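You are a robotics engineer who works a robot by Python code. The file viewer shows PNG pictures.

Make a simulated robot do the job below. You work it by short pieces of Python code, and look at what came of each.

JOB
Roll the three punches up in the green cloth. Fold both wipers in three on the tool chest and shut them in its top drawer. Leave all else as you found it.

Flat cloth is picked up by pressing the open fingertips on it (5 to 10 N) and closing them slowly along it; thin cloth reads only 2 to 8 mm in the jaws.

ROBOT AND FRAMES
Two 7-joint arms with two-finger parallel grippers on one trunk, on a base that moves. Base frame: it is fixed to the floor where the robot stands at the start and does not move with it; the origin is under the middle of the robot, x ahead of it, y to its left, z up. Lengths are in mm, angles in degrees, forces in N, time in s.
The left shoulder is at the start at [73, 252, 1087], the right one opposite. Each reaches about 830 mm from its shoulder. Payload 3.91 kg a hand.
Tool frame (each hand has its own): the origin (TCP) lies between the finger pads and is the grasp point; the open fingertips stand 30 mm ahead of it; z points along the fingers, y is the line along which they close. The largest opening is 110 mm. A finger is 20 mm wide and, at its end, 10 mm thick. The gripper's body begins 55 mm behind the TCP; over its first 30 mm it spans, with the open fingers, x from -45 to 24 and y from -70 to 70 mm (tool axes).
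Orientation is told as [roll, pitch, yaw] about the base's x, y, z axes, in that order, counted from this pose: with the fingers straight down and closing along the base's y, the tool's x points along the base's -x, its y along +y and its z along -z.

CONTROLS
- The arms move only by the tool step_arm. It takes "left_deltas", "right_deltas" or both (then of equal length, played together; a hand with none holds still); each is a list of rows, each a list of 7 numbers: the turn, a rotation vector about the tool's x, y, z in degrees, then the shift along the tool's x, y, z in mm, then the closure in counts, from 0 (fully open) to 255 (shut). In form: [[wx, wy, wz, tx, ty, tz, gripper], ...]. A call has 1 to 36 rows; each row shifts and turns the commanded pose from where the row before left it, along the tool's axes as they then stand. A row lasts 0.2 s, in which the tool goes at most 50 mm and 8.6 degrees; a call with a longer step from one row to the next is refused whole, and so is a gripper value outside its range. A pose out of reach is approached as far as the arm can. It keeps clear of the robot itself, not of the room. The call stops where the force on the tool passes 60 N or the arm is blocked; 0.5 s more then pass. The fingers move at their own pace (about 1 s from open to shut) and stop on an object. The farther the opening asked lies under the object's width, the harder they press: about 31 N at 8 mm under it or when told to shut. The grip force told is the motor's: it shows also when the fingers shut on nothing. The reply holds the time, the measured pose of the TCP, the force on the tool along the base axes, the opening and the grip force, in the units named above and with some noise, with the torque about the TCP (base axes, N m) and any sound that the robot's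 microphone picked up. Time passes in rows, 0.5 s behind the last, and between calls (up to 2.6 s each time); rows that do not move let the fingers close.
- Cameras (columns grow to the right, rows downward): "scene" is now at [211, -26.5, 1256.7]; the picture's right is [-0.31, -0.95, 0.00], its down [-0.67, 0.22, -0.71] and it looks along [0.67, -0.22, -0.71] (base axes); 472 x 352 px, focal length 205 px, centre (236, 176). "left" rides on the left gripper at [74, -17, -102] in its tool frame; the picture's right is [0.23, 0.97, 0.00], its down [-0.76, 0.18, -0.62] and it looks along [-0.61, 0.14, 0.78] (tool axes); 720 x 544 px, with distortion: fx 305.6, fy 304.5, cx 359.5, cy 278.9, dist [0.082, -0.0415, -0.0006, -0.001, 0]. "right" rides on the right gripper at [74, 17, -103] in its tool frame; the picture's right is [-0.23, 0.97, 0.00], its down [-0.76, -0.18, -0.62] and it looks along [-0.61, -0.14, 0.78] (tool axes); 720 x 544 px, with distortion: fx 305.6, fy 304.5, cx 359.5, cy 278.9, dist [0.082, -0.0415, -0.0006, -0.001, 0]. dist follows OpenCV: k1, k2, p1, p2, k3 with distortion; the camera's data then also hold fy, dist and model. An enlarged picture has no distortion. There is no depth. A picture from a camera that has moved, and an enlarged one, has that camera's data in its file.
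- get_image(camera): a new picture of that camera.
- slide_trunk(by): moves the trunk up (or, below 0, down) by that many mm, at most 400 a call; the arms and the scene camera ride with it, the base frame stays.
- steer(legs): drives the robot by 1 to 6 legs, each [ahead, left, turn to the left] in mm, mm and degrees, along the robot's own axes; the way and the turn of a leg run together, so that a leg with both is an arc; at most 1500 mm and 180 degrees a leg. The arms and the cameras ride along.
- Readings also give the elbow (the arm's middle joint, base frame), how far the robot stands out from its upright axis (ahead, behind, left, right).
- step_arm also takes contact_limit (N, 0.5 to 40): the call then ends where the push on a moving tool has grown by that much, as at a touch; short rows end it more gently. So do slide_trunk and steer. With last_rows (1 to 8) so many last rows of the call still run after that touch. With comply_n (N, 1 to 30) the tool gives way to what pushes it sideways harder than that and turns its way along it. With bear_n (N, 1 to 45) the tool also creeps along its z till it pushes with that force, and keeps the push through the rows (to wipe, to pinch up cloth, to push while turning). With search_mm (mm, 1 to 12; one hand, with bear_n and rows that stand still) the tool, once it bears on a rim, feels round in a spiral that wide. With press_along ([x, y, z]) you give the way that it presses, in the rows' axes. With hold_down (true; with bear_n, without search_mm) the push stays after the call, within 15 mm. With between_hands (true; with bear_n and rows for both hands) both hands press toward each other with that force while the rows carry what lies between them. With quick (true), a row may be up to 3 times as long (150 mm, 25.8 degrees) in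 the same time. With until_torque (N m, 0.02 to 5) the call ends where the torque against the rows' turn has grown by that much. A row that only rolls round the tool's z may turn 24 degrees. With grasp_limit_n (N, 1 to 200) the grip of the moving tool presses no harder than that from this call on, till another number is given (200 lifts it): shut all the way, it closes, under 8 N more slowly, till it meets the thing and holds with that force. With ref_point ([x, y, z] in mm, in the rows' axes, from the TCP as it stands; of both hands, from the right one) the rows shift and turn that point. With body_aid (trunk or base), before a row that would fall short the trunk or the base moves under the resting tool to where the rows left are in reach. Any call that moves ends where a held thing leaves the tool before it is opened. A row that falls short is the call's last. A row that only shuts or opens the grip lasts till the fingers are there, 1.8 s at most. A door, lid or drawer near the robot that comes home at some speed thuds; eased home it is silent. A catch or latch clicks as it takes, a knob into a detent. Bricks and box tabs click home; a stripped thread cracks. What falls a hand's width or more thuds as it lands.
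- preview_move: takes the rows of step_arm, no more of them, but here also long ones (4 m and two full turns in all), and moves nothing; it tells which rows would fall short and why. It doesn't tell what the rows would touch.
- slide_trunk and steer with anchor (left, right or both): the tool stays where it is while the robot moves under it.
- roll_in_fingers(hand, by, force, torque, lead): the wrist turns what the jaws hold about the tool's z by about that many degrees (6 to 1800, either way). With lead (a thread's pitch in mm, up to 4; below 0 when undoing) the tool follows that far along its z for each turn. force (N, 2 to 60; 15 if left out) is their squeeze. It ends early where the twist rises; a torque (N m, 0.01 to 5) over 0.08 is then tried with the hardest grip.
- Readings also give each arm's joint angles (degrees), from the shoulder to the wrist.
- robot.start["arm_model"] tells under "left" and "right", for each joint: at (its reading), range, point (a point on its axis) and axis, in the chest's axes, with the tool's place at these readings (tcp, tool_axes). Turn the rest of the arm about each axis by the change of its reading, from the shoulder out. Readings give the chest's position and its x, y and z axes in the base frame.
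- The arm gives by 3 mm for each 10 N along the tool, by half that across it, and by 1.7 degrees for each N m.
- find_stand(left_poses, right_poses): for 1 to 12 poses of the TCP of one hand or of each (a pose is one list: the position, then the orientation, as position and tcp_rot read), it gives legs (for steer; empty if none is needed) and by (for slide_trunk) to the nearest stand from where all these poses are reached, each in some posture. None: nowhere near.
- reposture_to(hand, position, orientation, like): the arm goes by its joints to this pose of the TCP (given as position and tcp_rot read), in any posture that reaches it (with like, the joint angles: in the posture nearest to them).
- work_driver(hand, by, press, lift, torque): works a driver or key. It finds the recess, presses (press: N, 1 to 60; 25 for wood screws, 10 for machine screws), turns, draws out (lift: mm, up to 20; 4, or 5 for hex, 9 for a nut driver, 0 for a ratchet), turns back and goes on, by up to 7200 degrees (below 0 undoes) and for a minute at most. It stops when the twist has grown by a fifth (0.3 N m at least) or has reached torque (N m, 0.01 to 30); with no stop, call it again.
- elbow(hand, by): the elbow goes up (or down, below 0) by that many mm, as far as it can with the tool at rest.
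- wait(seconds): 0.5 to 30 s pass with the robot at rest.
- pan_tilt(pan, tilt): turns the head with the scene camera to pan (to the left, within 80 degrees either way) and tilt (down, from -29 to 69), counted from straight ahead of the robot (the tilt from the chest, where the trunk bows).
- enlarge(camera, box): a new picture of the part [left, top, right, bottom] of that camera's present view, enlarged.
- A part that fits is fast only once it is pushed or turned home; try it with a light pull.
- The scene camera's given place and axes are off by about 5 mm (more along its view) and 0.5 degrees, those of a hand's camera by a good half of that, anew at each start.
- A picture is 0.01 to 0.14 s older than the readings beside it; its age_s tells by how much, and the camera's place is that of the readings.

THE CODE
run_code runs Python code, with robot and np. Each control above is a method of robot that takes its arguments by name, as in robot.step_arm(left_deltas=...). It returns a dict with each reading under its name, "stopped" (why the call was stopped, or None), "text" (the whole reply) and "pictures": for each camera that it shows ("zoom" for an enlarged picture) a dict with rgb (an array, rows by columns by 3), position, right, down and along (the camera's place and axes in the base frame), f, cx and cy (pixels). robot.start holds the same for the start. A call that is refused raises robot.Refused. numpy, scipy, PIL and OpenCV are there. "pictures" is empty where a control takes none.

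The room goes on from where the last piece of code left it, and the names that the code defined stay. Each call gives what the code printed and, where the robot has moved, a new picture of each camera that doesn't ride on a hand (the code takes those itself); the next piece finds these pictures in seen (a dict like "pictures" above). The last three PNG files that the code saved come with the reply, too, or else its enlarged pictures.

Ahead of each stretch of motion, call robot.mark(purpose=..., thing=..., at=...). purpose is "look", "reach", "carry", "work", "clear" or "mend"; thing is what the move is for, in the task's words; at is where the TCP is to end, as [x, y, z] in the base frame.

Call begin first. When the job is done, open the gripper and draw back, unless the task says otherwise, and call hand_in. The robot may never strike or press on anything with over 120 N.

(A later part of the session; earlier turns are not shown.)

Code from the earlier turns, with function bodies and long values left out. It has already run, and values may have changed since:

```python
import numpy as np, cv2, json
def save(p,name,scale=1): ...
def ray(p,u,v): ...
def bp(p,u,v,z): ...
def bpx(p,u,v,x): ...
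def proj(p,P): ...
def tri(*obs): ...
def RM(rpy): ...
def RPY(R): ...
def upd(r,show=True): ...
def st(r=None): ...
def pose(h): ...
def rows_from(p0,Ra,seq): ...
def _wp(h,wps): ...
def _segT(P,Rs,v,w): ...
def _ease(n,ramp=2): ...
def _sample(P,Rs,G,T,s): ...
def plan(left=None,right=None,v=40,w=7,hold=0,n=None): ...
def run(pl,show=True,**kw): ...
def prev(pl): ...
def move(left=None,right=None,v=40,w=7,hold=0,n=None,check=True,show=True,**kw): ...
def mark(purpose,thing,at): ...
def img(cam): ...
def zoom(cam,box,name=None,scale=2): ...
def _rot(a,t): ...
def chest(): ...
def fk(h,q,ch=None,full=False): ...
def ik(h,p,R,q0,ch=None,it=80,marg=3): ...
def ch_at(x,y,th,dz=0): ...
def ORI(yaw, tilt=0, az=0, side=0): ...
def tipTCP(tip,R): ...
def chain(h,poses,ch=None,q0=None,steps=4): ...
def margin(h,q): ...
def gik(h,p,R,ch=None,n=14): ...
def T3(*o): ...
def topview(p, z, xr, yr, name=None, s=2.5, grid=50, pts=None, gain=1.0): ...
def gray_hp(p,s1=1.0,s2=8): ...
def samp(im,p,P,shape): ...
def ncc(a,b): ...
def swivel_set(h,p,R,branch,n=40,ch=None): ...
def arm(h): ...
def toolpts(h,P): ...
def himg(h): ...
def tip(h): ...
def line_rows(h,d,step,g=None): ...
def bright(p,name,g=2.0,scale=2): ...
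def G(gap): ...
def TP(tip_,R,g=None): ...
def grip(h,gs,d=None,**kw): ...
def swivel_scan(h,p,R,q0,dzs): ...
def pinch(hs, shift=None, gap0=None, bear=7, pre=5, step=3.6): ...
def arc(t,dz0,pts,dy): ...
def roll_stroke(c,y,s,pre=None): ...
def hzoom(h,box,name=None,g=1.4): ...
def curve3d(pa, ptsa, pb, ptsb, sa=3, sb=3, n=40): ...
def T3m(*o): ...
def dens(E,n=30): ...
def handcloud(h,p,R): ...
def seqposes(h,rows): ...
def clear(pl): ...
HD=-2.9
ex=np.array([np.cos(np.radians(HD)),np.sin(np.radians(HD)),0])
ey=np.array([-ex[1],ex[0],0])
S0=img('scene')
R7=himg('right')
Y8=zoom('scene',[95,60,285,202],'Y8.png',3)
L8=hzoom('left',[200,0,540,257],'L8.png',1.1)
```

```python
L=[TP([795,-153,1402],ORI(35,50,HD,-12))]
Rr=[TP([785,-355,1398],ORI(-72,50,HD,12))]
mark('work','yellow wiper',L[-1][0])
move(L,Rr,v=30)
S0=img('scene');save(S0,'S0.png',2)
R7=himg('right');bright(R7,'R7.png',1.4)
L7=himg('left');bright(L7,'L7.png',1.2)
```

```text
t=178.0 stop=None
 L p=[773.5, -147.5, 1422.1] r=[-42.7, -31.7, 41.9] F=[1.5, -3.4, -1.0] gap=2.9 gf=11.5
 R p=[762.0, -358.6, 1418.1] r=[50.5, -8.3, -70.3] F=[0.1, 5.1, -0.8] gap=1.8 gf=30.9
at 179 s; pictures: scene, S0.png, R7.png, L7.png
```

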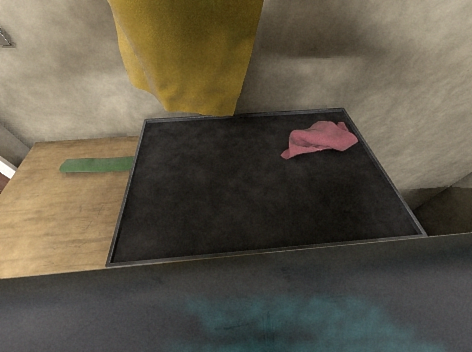

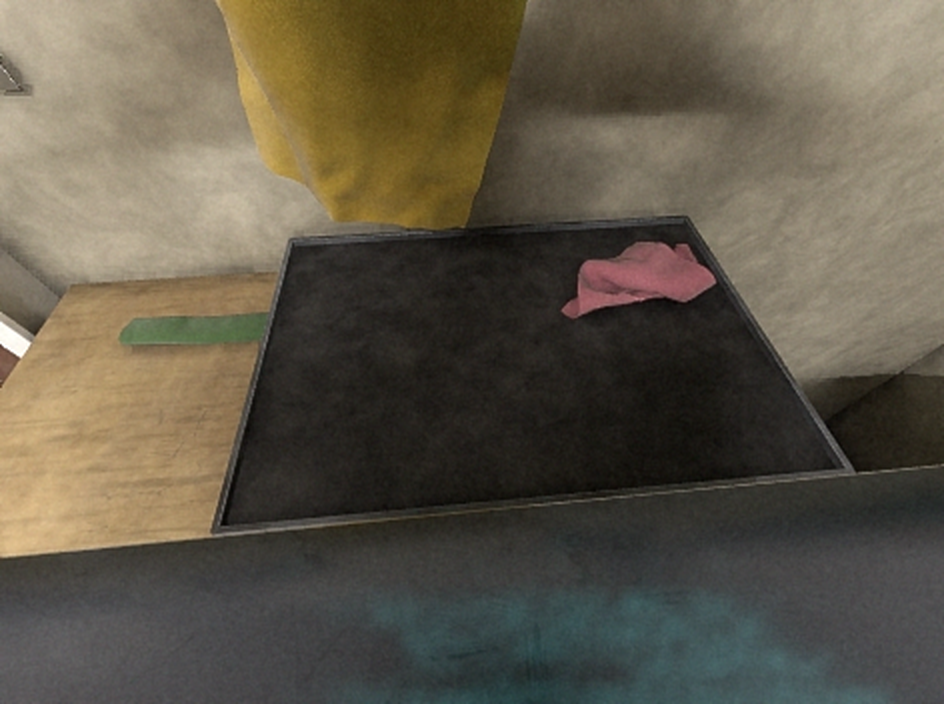

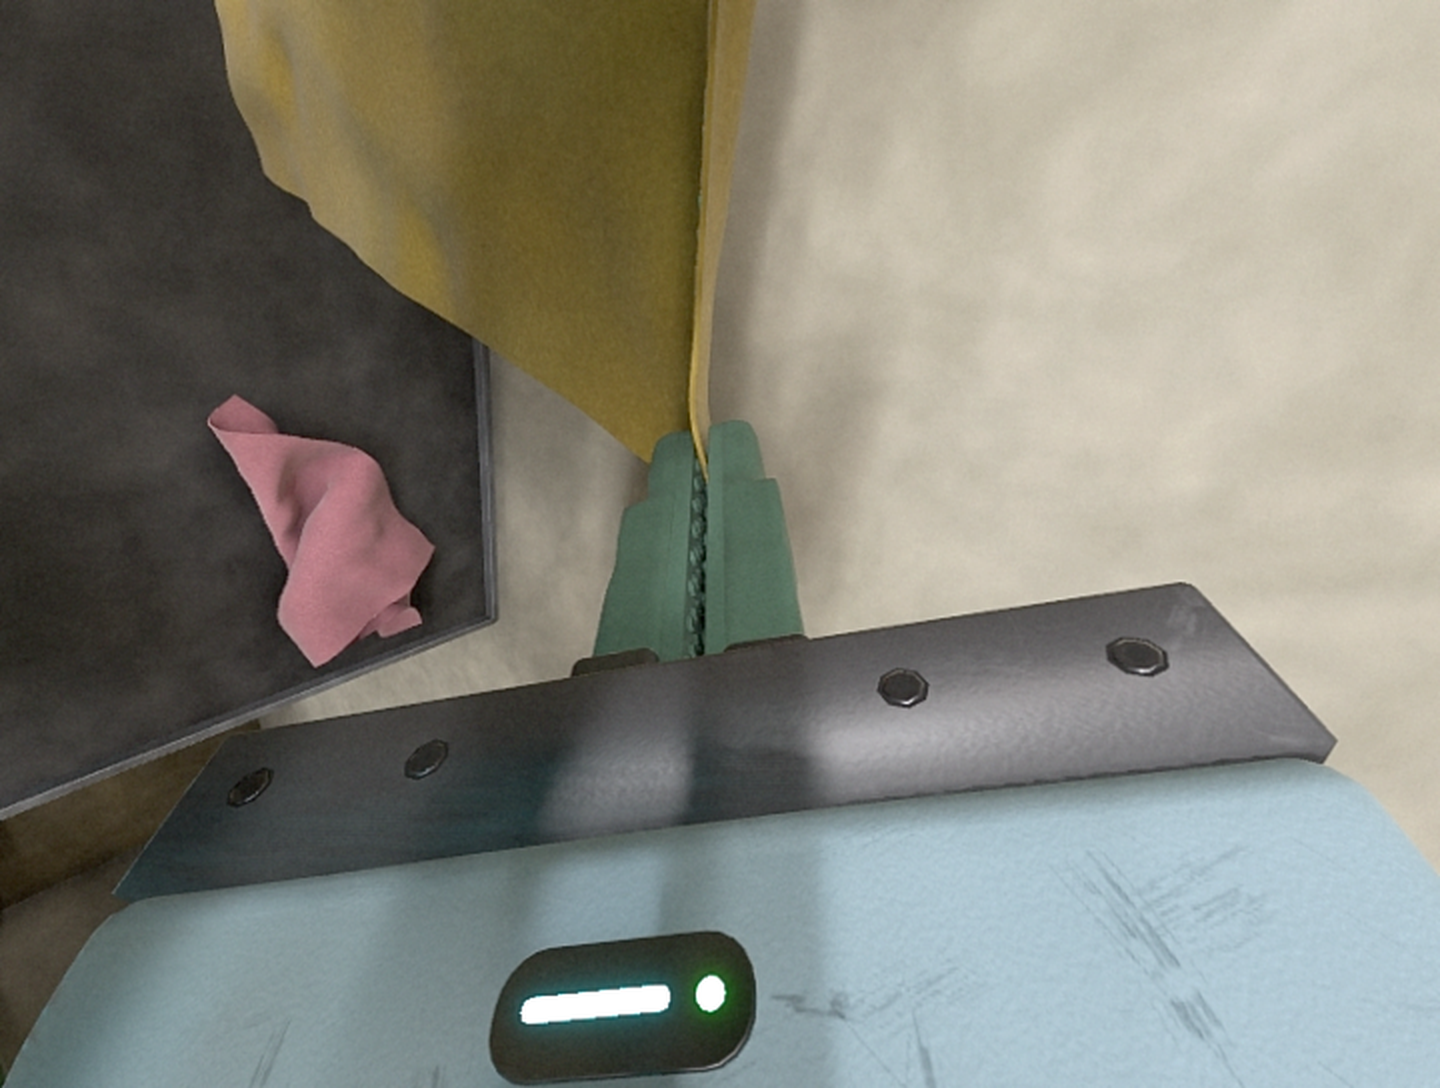

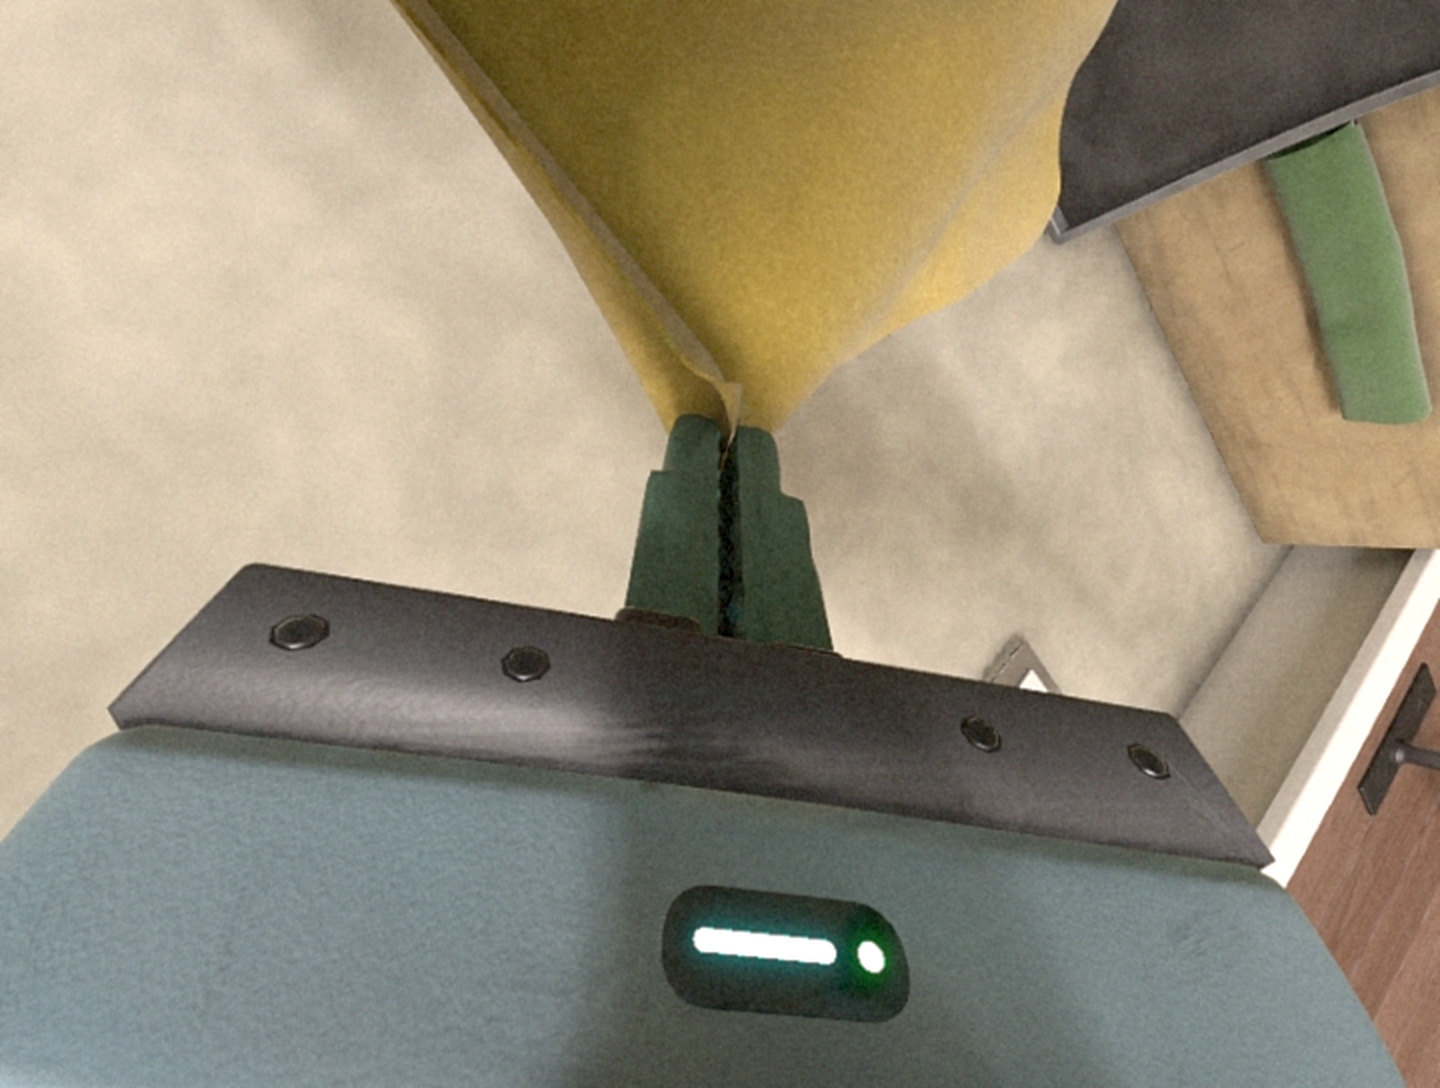

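```python
Y8=zoom('scene',[95,0,275,134],'Y8.png',3)
R8=hzoom('right',[90,0,290,151],'R8.png',1.3)
L8=hzoom('left',[390,0,640,189],'L8.png',1.1)
```

```text
at 179 s; pictures: Y8.png, R8.png, L8.png
```

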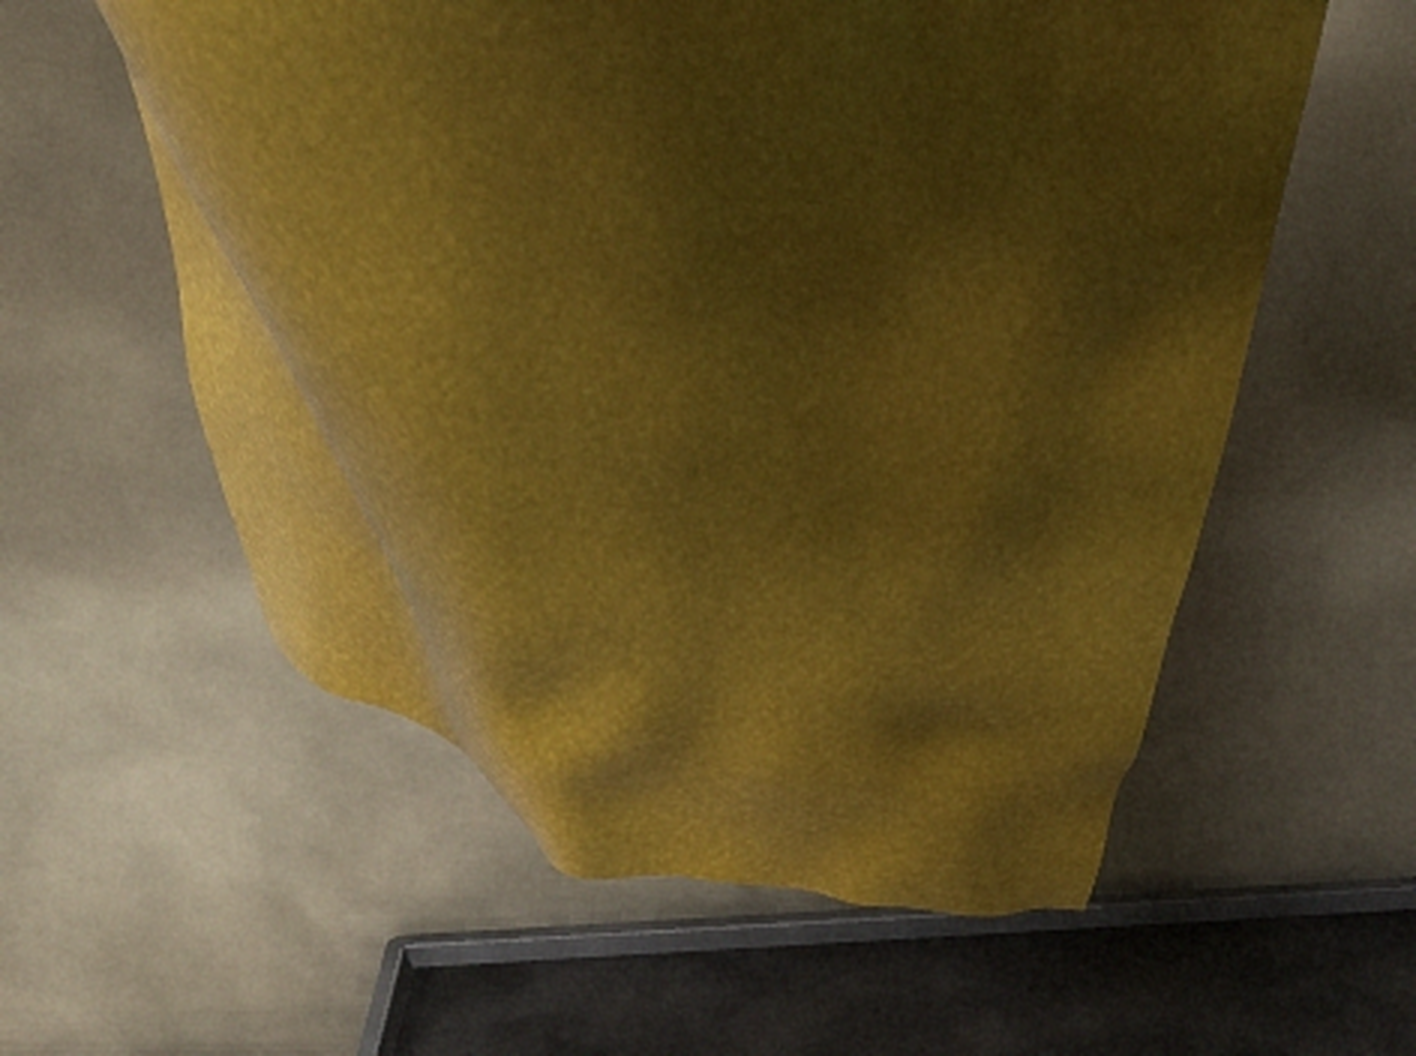

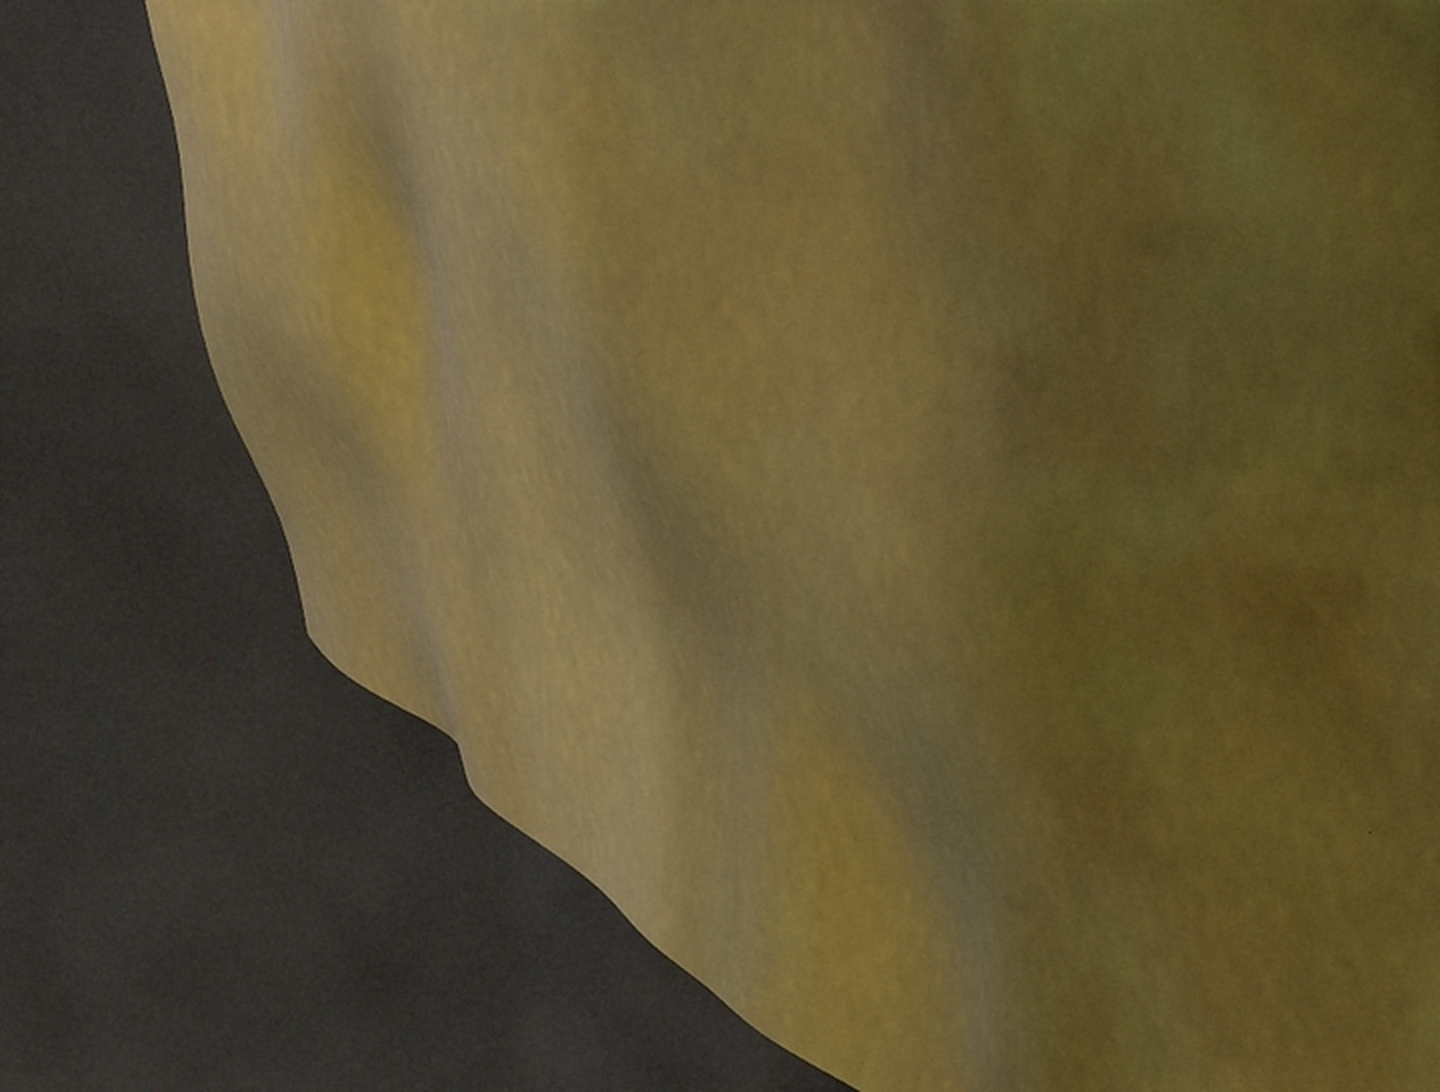

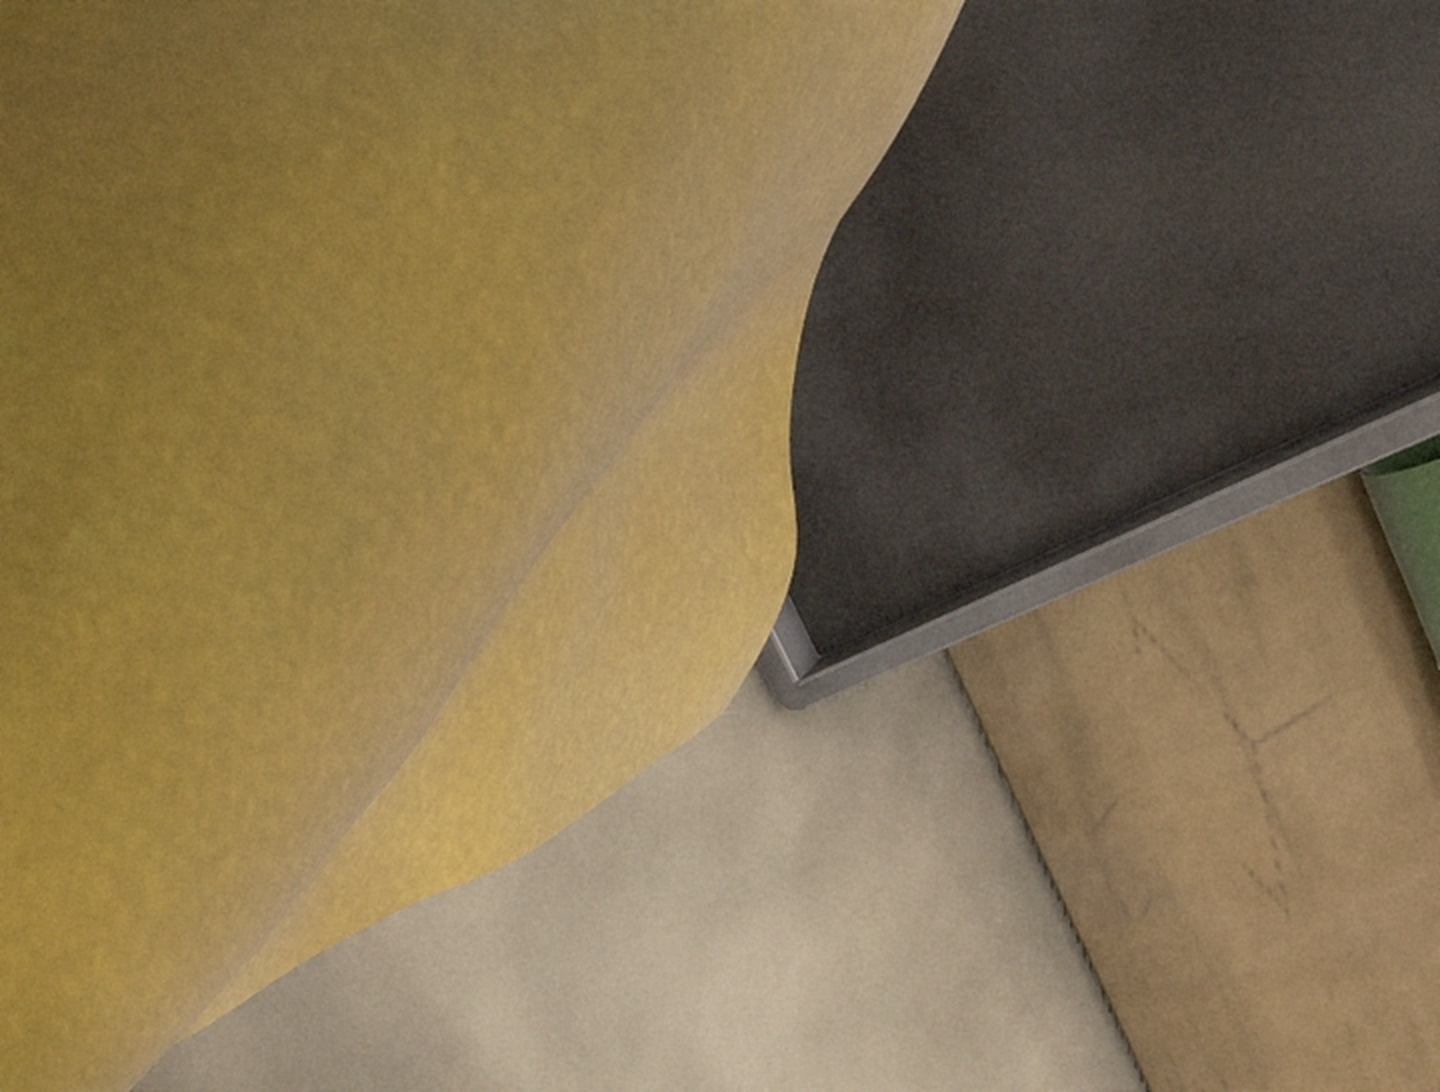

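```python
print('BR',T3m((R8,2,308,633),(Y8,3,1087,908)))
def match(pa,sa,EA,pb,sb,EB):
    dB=dens(np.array(EB,float))
    for q in EA:
        best=min(((sum(T3m((pa,sa,*q),(pb,sb,*y))[1]),i) for i,y in enumerate(dB)))
        X=T3m((pa,sa,*q),(pb,sb,*dB[best[1]]));print(q,dB[best[1]].round(),X)
match(L8,2,[(965,0),(890,135),(840,220),(805,320),(790,430),(797,540),(770,635),(720,712),(560,830),(400,912),(190,1035)],Y8,3,[(700,877),(590,880),(560,862),(520,815),(465,750),(400,715),(330,692),(290,665),(265,615),(230,510),(190,390),(180,280),(155,160),(135,90),(100,0)])
print(tip('left'),tip('right'))
```

```text
BR (array([ 800.2, -309.3, 1131.8]), [2.9, 2.9])
(965, 0) [575. 871.] (array([ 835.7, -172.8, 1131.6]), [0.0, 0.0])
(890, 135) [563. 864.] (array([ 859.8, -164.4, 1117.6]), [0.0, 0.0])
(840, 220) [556. 857.] (array([ 878. , -158.4, 1107.3]), [0.0, 0.0])
(805, 320) [505. 798.] (array([ 874.2, -150.6, 1131.3]), [0.0, 0.0])
(790, 430) [173. 248.] (array([ 760.6, -158.8, 1307.5]), [0.0, 0.0])
(797, 540) [186. 350.] (array([ 780.2, -147.4, 1285.7]), [0.0, 0.0])
(770, 635) [344. 697.] (array([ 882.6, -114.7, 1160.8]), [0.0, 0.0])
(720, 712) [210. 450.] (array([ 824.2, -128.3, 1250.5]), [0.0, 0.0])
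(560, 830) [386. 710.] (array([1020.2,  -80. , 1077.1]), [0.0, 0.0])
(400, 912) [498. 789.] (array([1374.6,  -13.8,  817. ]), [0.0, 0.0])
(190, 1035) [101.   3.] (array([ 849.1, -137.2, 1319.9]), [3.4, 3.4])
[ 795.7 -154.9 1403.3] [ 784.7 -353.4 1399.2]
at 179 s; pictures: none, as the robot has not moved
```

```python
L=[TP([868,-143,1262],ORI(80,35,HD,-12))]
Rr=[TP([858,-339,1262],ORI(-80,35,HD,12))]
pl=plan(L,Rr,v=28);clear(pl)
mark('work','yellow wiper',L[-1][0])
move(L,Rr,v=28)
S0=img('scene');save(S0,'S0.png',2)
Y8=zoom('scene',[110,10,310,159],'Y8.png',3)
L7=himg('left');bright(L7,'L7.png',1.2)
```

```text
clear [66, 60, 52, 46, 41, 38, 36, 37, 40, 42]
span [199, 199, 199, 199, 198, 198, 198, 197, 197, 196]
t=181.6 stop=None
 L p=[851.2, -133.5, 1285.2] r=[-36.3, 5.6, 74.4] F=[0.6, -0.2, -0.6] gap=2.6 gf=11.0
 R p=[841.3, -345.9, 1285.1] r=[37.0, 2.0, -75.7] F=[0.2, 1.6, -0.5] gap=1.8 gf=30.5
at 182 s; pictures: scene, S0.png, Y8.png, L7.png
```

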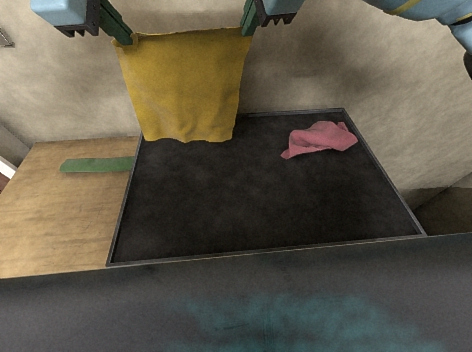

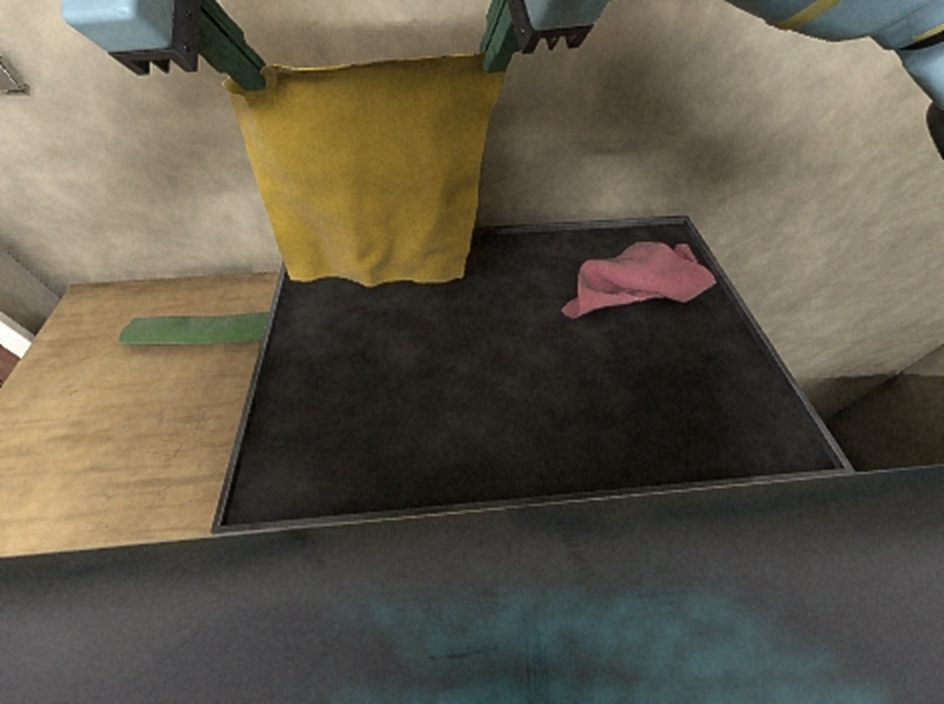

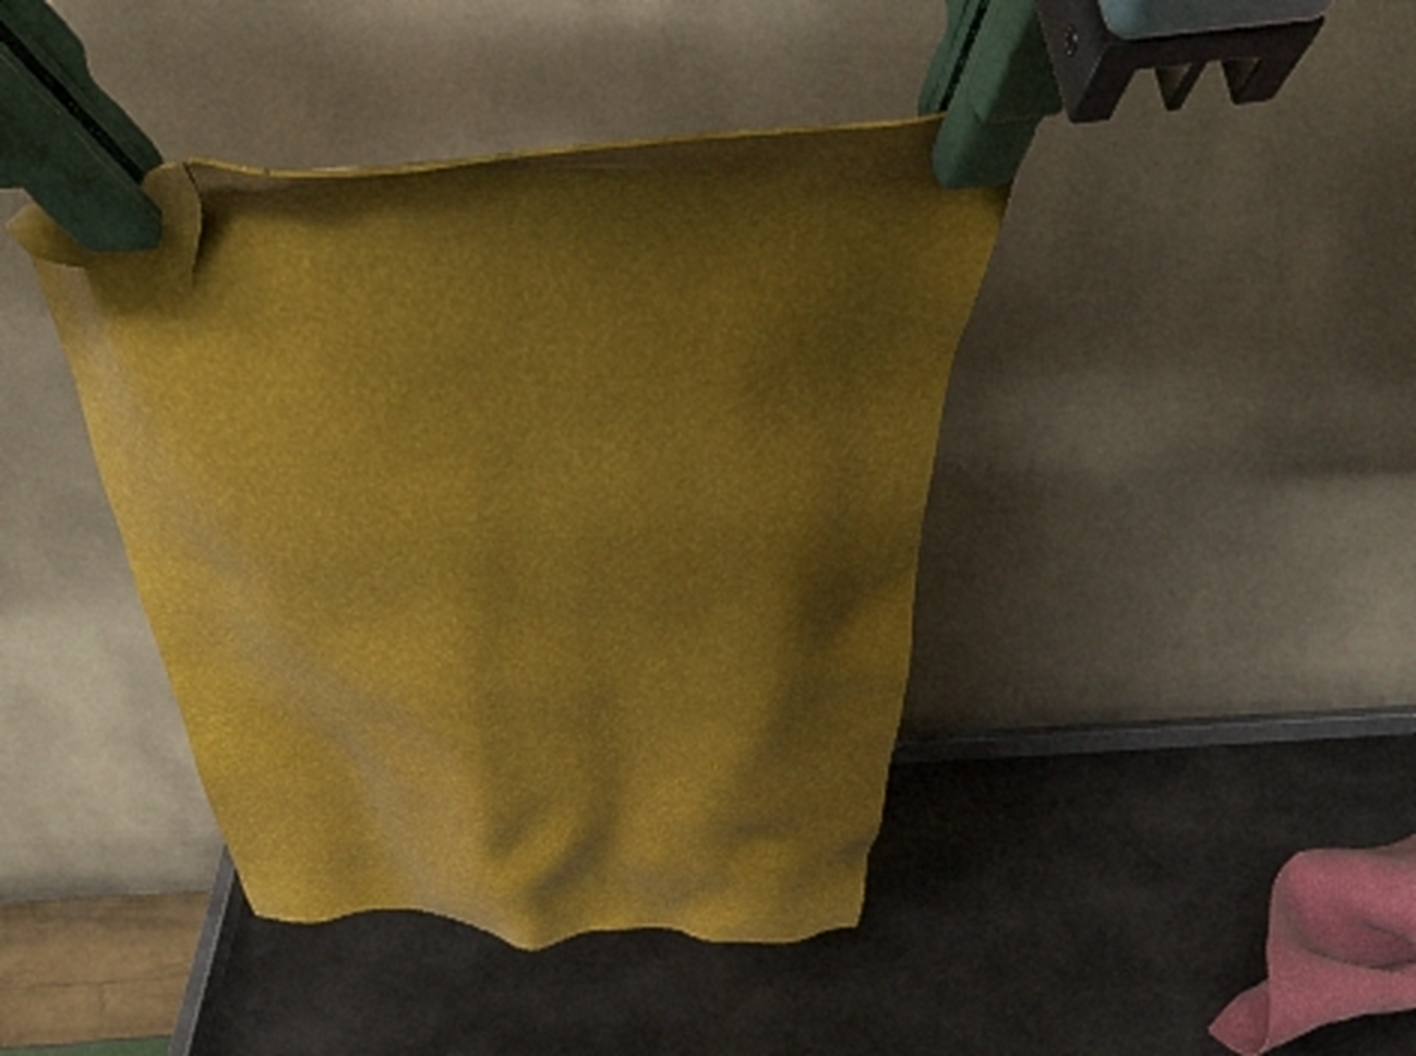

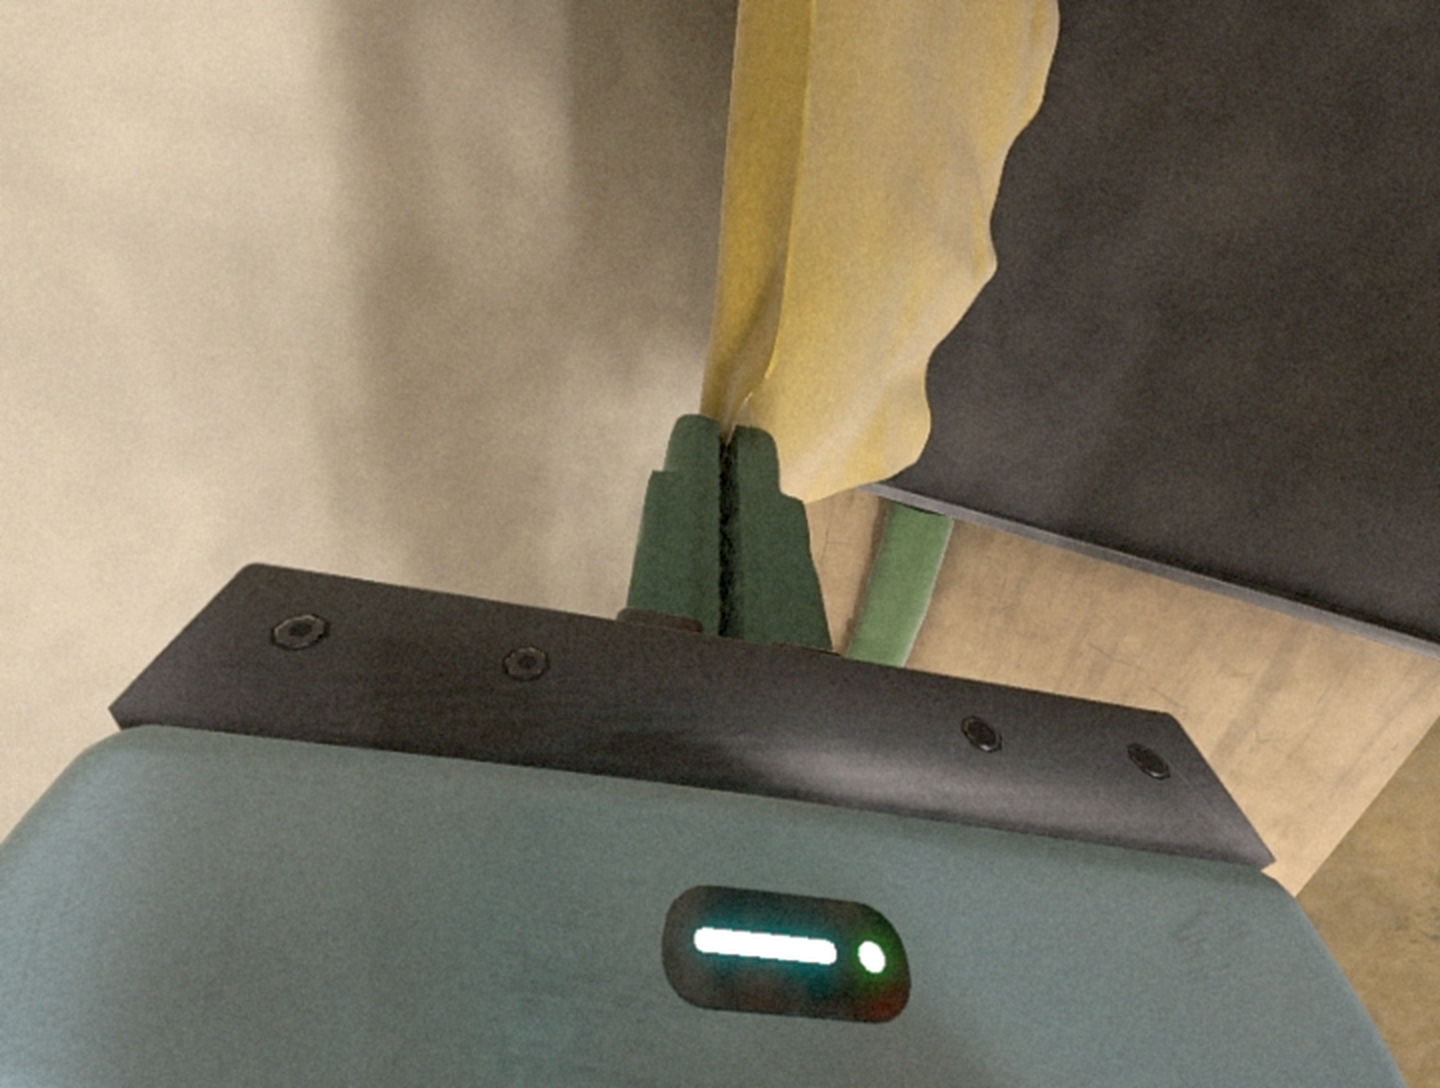

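```python
R7=himg('right');bright(R7,'R7.png',1.3)
print('BL',T3m((L7,2,918,460),(Y8,3,255,915)));print('mid',T3m((L7,2,997,265),(Y8,3,530,950)))
print(tip('left'),tip('right'))
def onplane(p,u,v,P0,n):
    o,d=ray(p,u,v);return o+d*((np.array(P0)-o)@n)/(d@n)
for q in[(255,915),(858,926),(530,950),(8,226),(1010,185),(950,370),(910,650),(145,610)]:
    print(q,onplane(Y8,q[0]/3,q[1]/3,[868,-240,0],ex).round())
```

```text
BL (array([ 883.7,  -82.8, 1013.5]), [3.7, 3.7])
mid (array([ 868.3, -187. ,  997.2]), [5.4, 5.4])
[ 867.7 -140.5 1261.1] [ 858.6 -340.6 1261.2]
(255, 915) [ 876.  -82. 1020.]
(858, 926) [ 864. -313.  995.]
(530, 950) [ 871. -181.  993.]
(8, 226) [ 875. -103. 1256.]
(1010, 185) [ 862. -358. 1257.]
(950, 370) [ 863. -344. 1211.]
(910, 650) [ 863. -333. 1121.]
(145, 610) [ 875.  -93. 1149.]
at 182 s; pictures: R7.png
```

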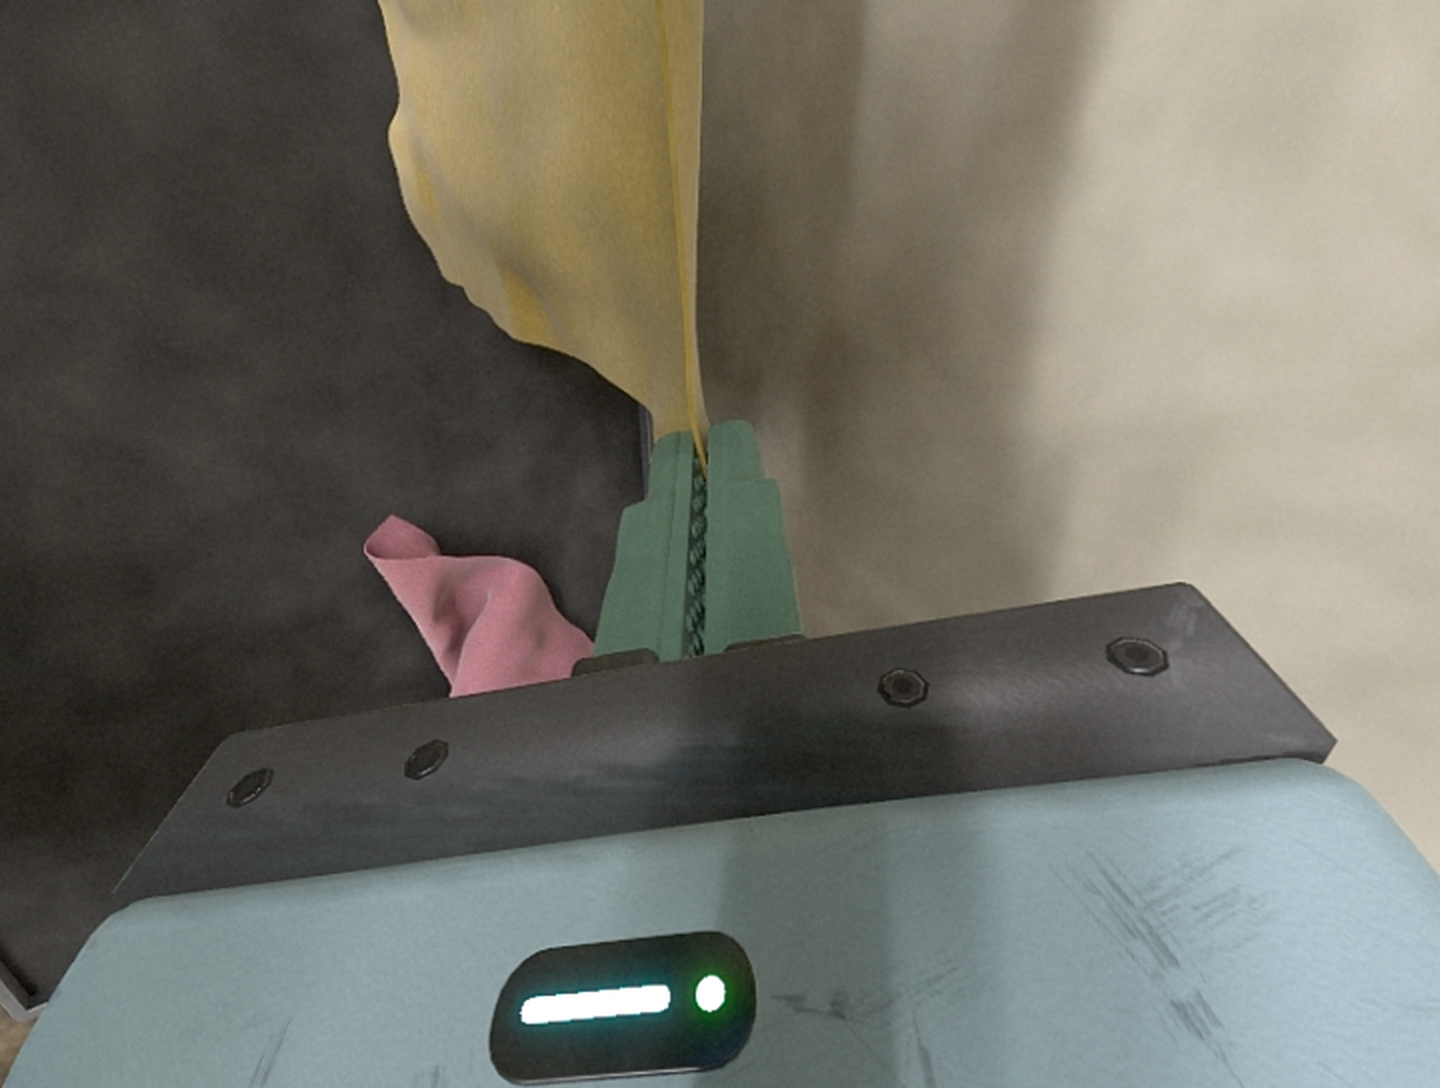

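```python
def UV(u,v,z): return u*ex+v*ey+np.array([0,0,z])
def uv(p): p=np.array(p,float);return np.array([p@ex,p@ey,p[2]]).round(1)
print(uv(tip('left')),uv(tip('right')))
vL,vR=-86,-284
def pair(uL,zL,uR,zR,t,yl=80,yr=-80,sd=12,dv=0,g=None):
    return TP(UV(uL,vL-dv,zL),ORI(yl,t,HD,-sd),g),TP(UV(uR,vR+dv,zR),ORI(yr,t,HD,sd),g)
W=[pair(760,1243,760,1260,28),pair(672,1233,672,1252,20)]
pl1=plan([w[0] for w in W],[w[1] for w in W],v=24);clear(pl1);print(prev(pl1))
W2=W+[pair(680,1205,680,1224,20),pair(770,1110,776,1123,18),pair(850,1035,864,1040,16),pair(882,1012,901,1012,15)]
pl=plan([w[0] for w in W2],[w[1] for w in W2],v=24);clear(pl);print(prev(pl))
```

```text
[ 873.7  -96.5 1261.1] [ 874.7 -296.8 1261.2]
clear [45, 44, 44, 44, 44, 45, 45, 45, 45, 45, 45]
span [200, 200, 199, 199, 199, 199, 199, 199, 199, 199, 199]
every row is in reach
clear [45, 44, 44, 44, 44, 45, 45, 45, 45, 45, 45, 45, 45, 45, 44, 44, 44, 43, 43, 43, 43, 42, 43, 43, 43]
span [200, 200, 199, 199, 199, 199, 199, 199, 199, 199, 199, 199, 199, 199, 199, 199, 199, 198, 198, 198, 198, 199, 199, 199, 199]
every row is in reach
at 182 s; pictures: scene
```

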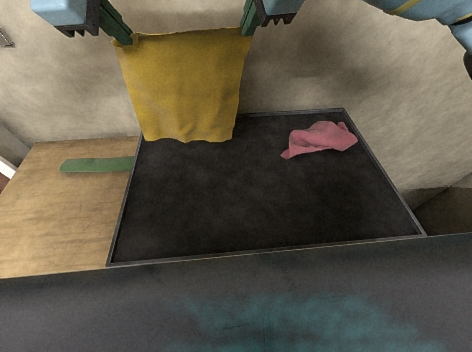

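```python
W=[pair(760,1243,760,1260,28),pair(655,1231,655,1250,18)]
mark('work','yellow wiper',W[-1][0][0])
move([w[0] for w in W],[w[1] for w in W],v=24)
Y8=zoom('scene',[90,90,310,254],'Y8.png',3)
print(tip('left'),tip('right'))
```

```text
t=185.1 stop=None
 L p=[640.2, -113.2, 1259.3] r=[-19.5, 8.7, 76.7] F=[0.2, -0.1, -0.3] gap=2.6 gf=11.3
 R p=[630.4, -323.9, 1278.9] r=[20.1, 7.2, -76.8] F=[0.4, 0.5, -0.4] gap=1.8 gf=30.7
[ 649.  -119.7 1231.3] [ 639.6 -318.1 1250.9]
at 185 s; pictures: scene, Y8.png
```

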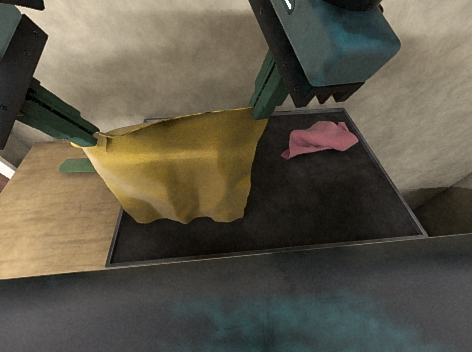

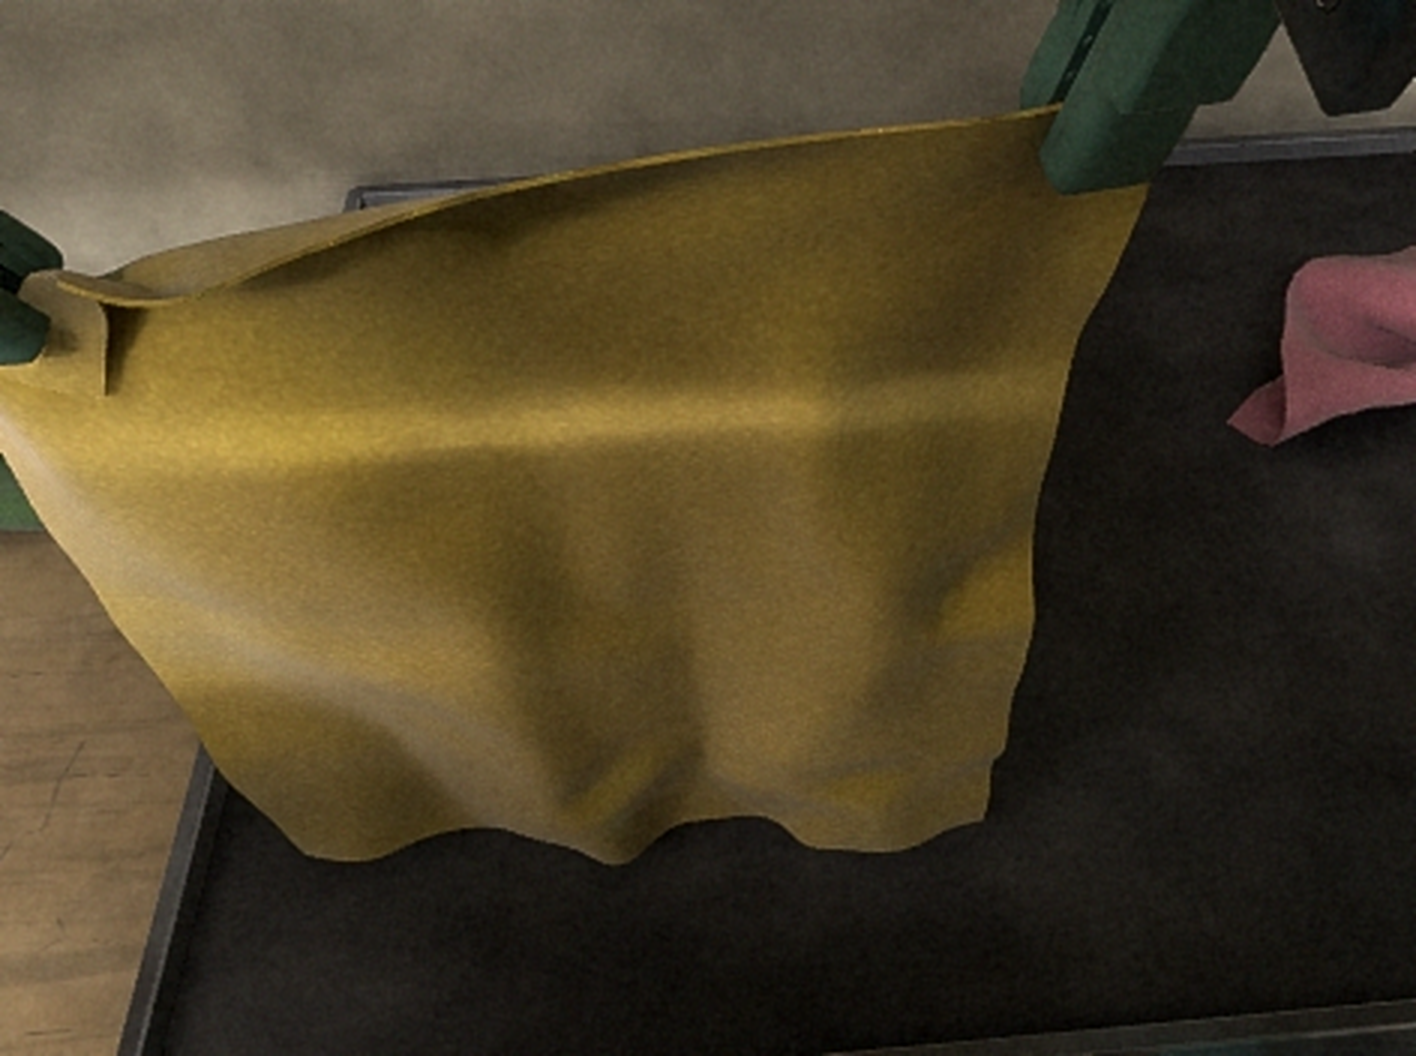

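```python
W=[pair(692,1203,692,1222,18),pair(778,1112,784,1125,18),pair(856,1036,870,1041,16),pair(891,1012,910,1012,15)]
mark('work','yellow wiper',W[-1][0][0])
move([w[0] for w in W],[w[1] for w in W],v=22)
Y8=zoom('scene',[100,85,310,242],'Y8.png',3)
topview(Y8,966,(600,960),(-420,-20),'T.png',s=3)
print(tip('left'),tip('right'))
```

```text
t=189.1 stop=None
 L p=[878.2, -124.2, 1039.5] r=[-16.6, 9.8, 76.9] F=[0.3, -0.2, 0.2] gap=2.6 gf=11.3
 R p=[886.3, -335.2, 1040.2] r=[17.4, 8.2, -76.9] F=[0.3, 0.7, -0.3] gap=1.8 gf=31.1
[ 885.4 -130.9 1011.2] [ 894.1 -329.2 1011.9]
at 189 s; pictures: scene, Y8.png, T.png
```

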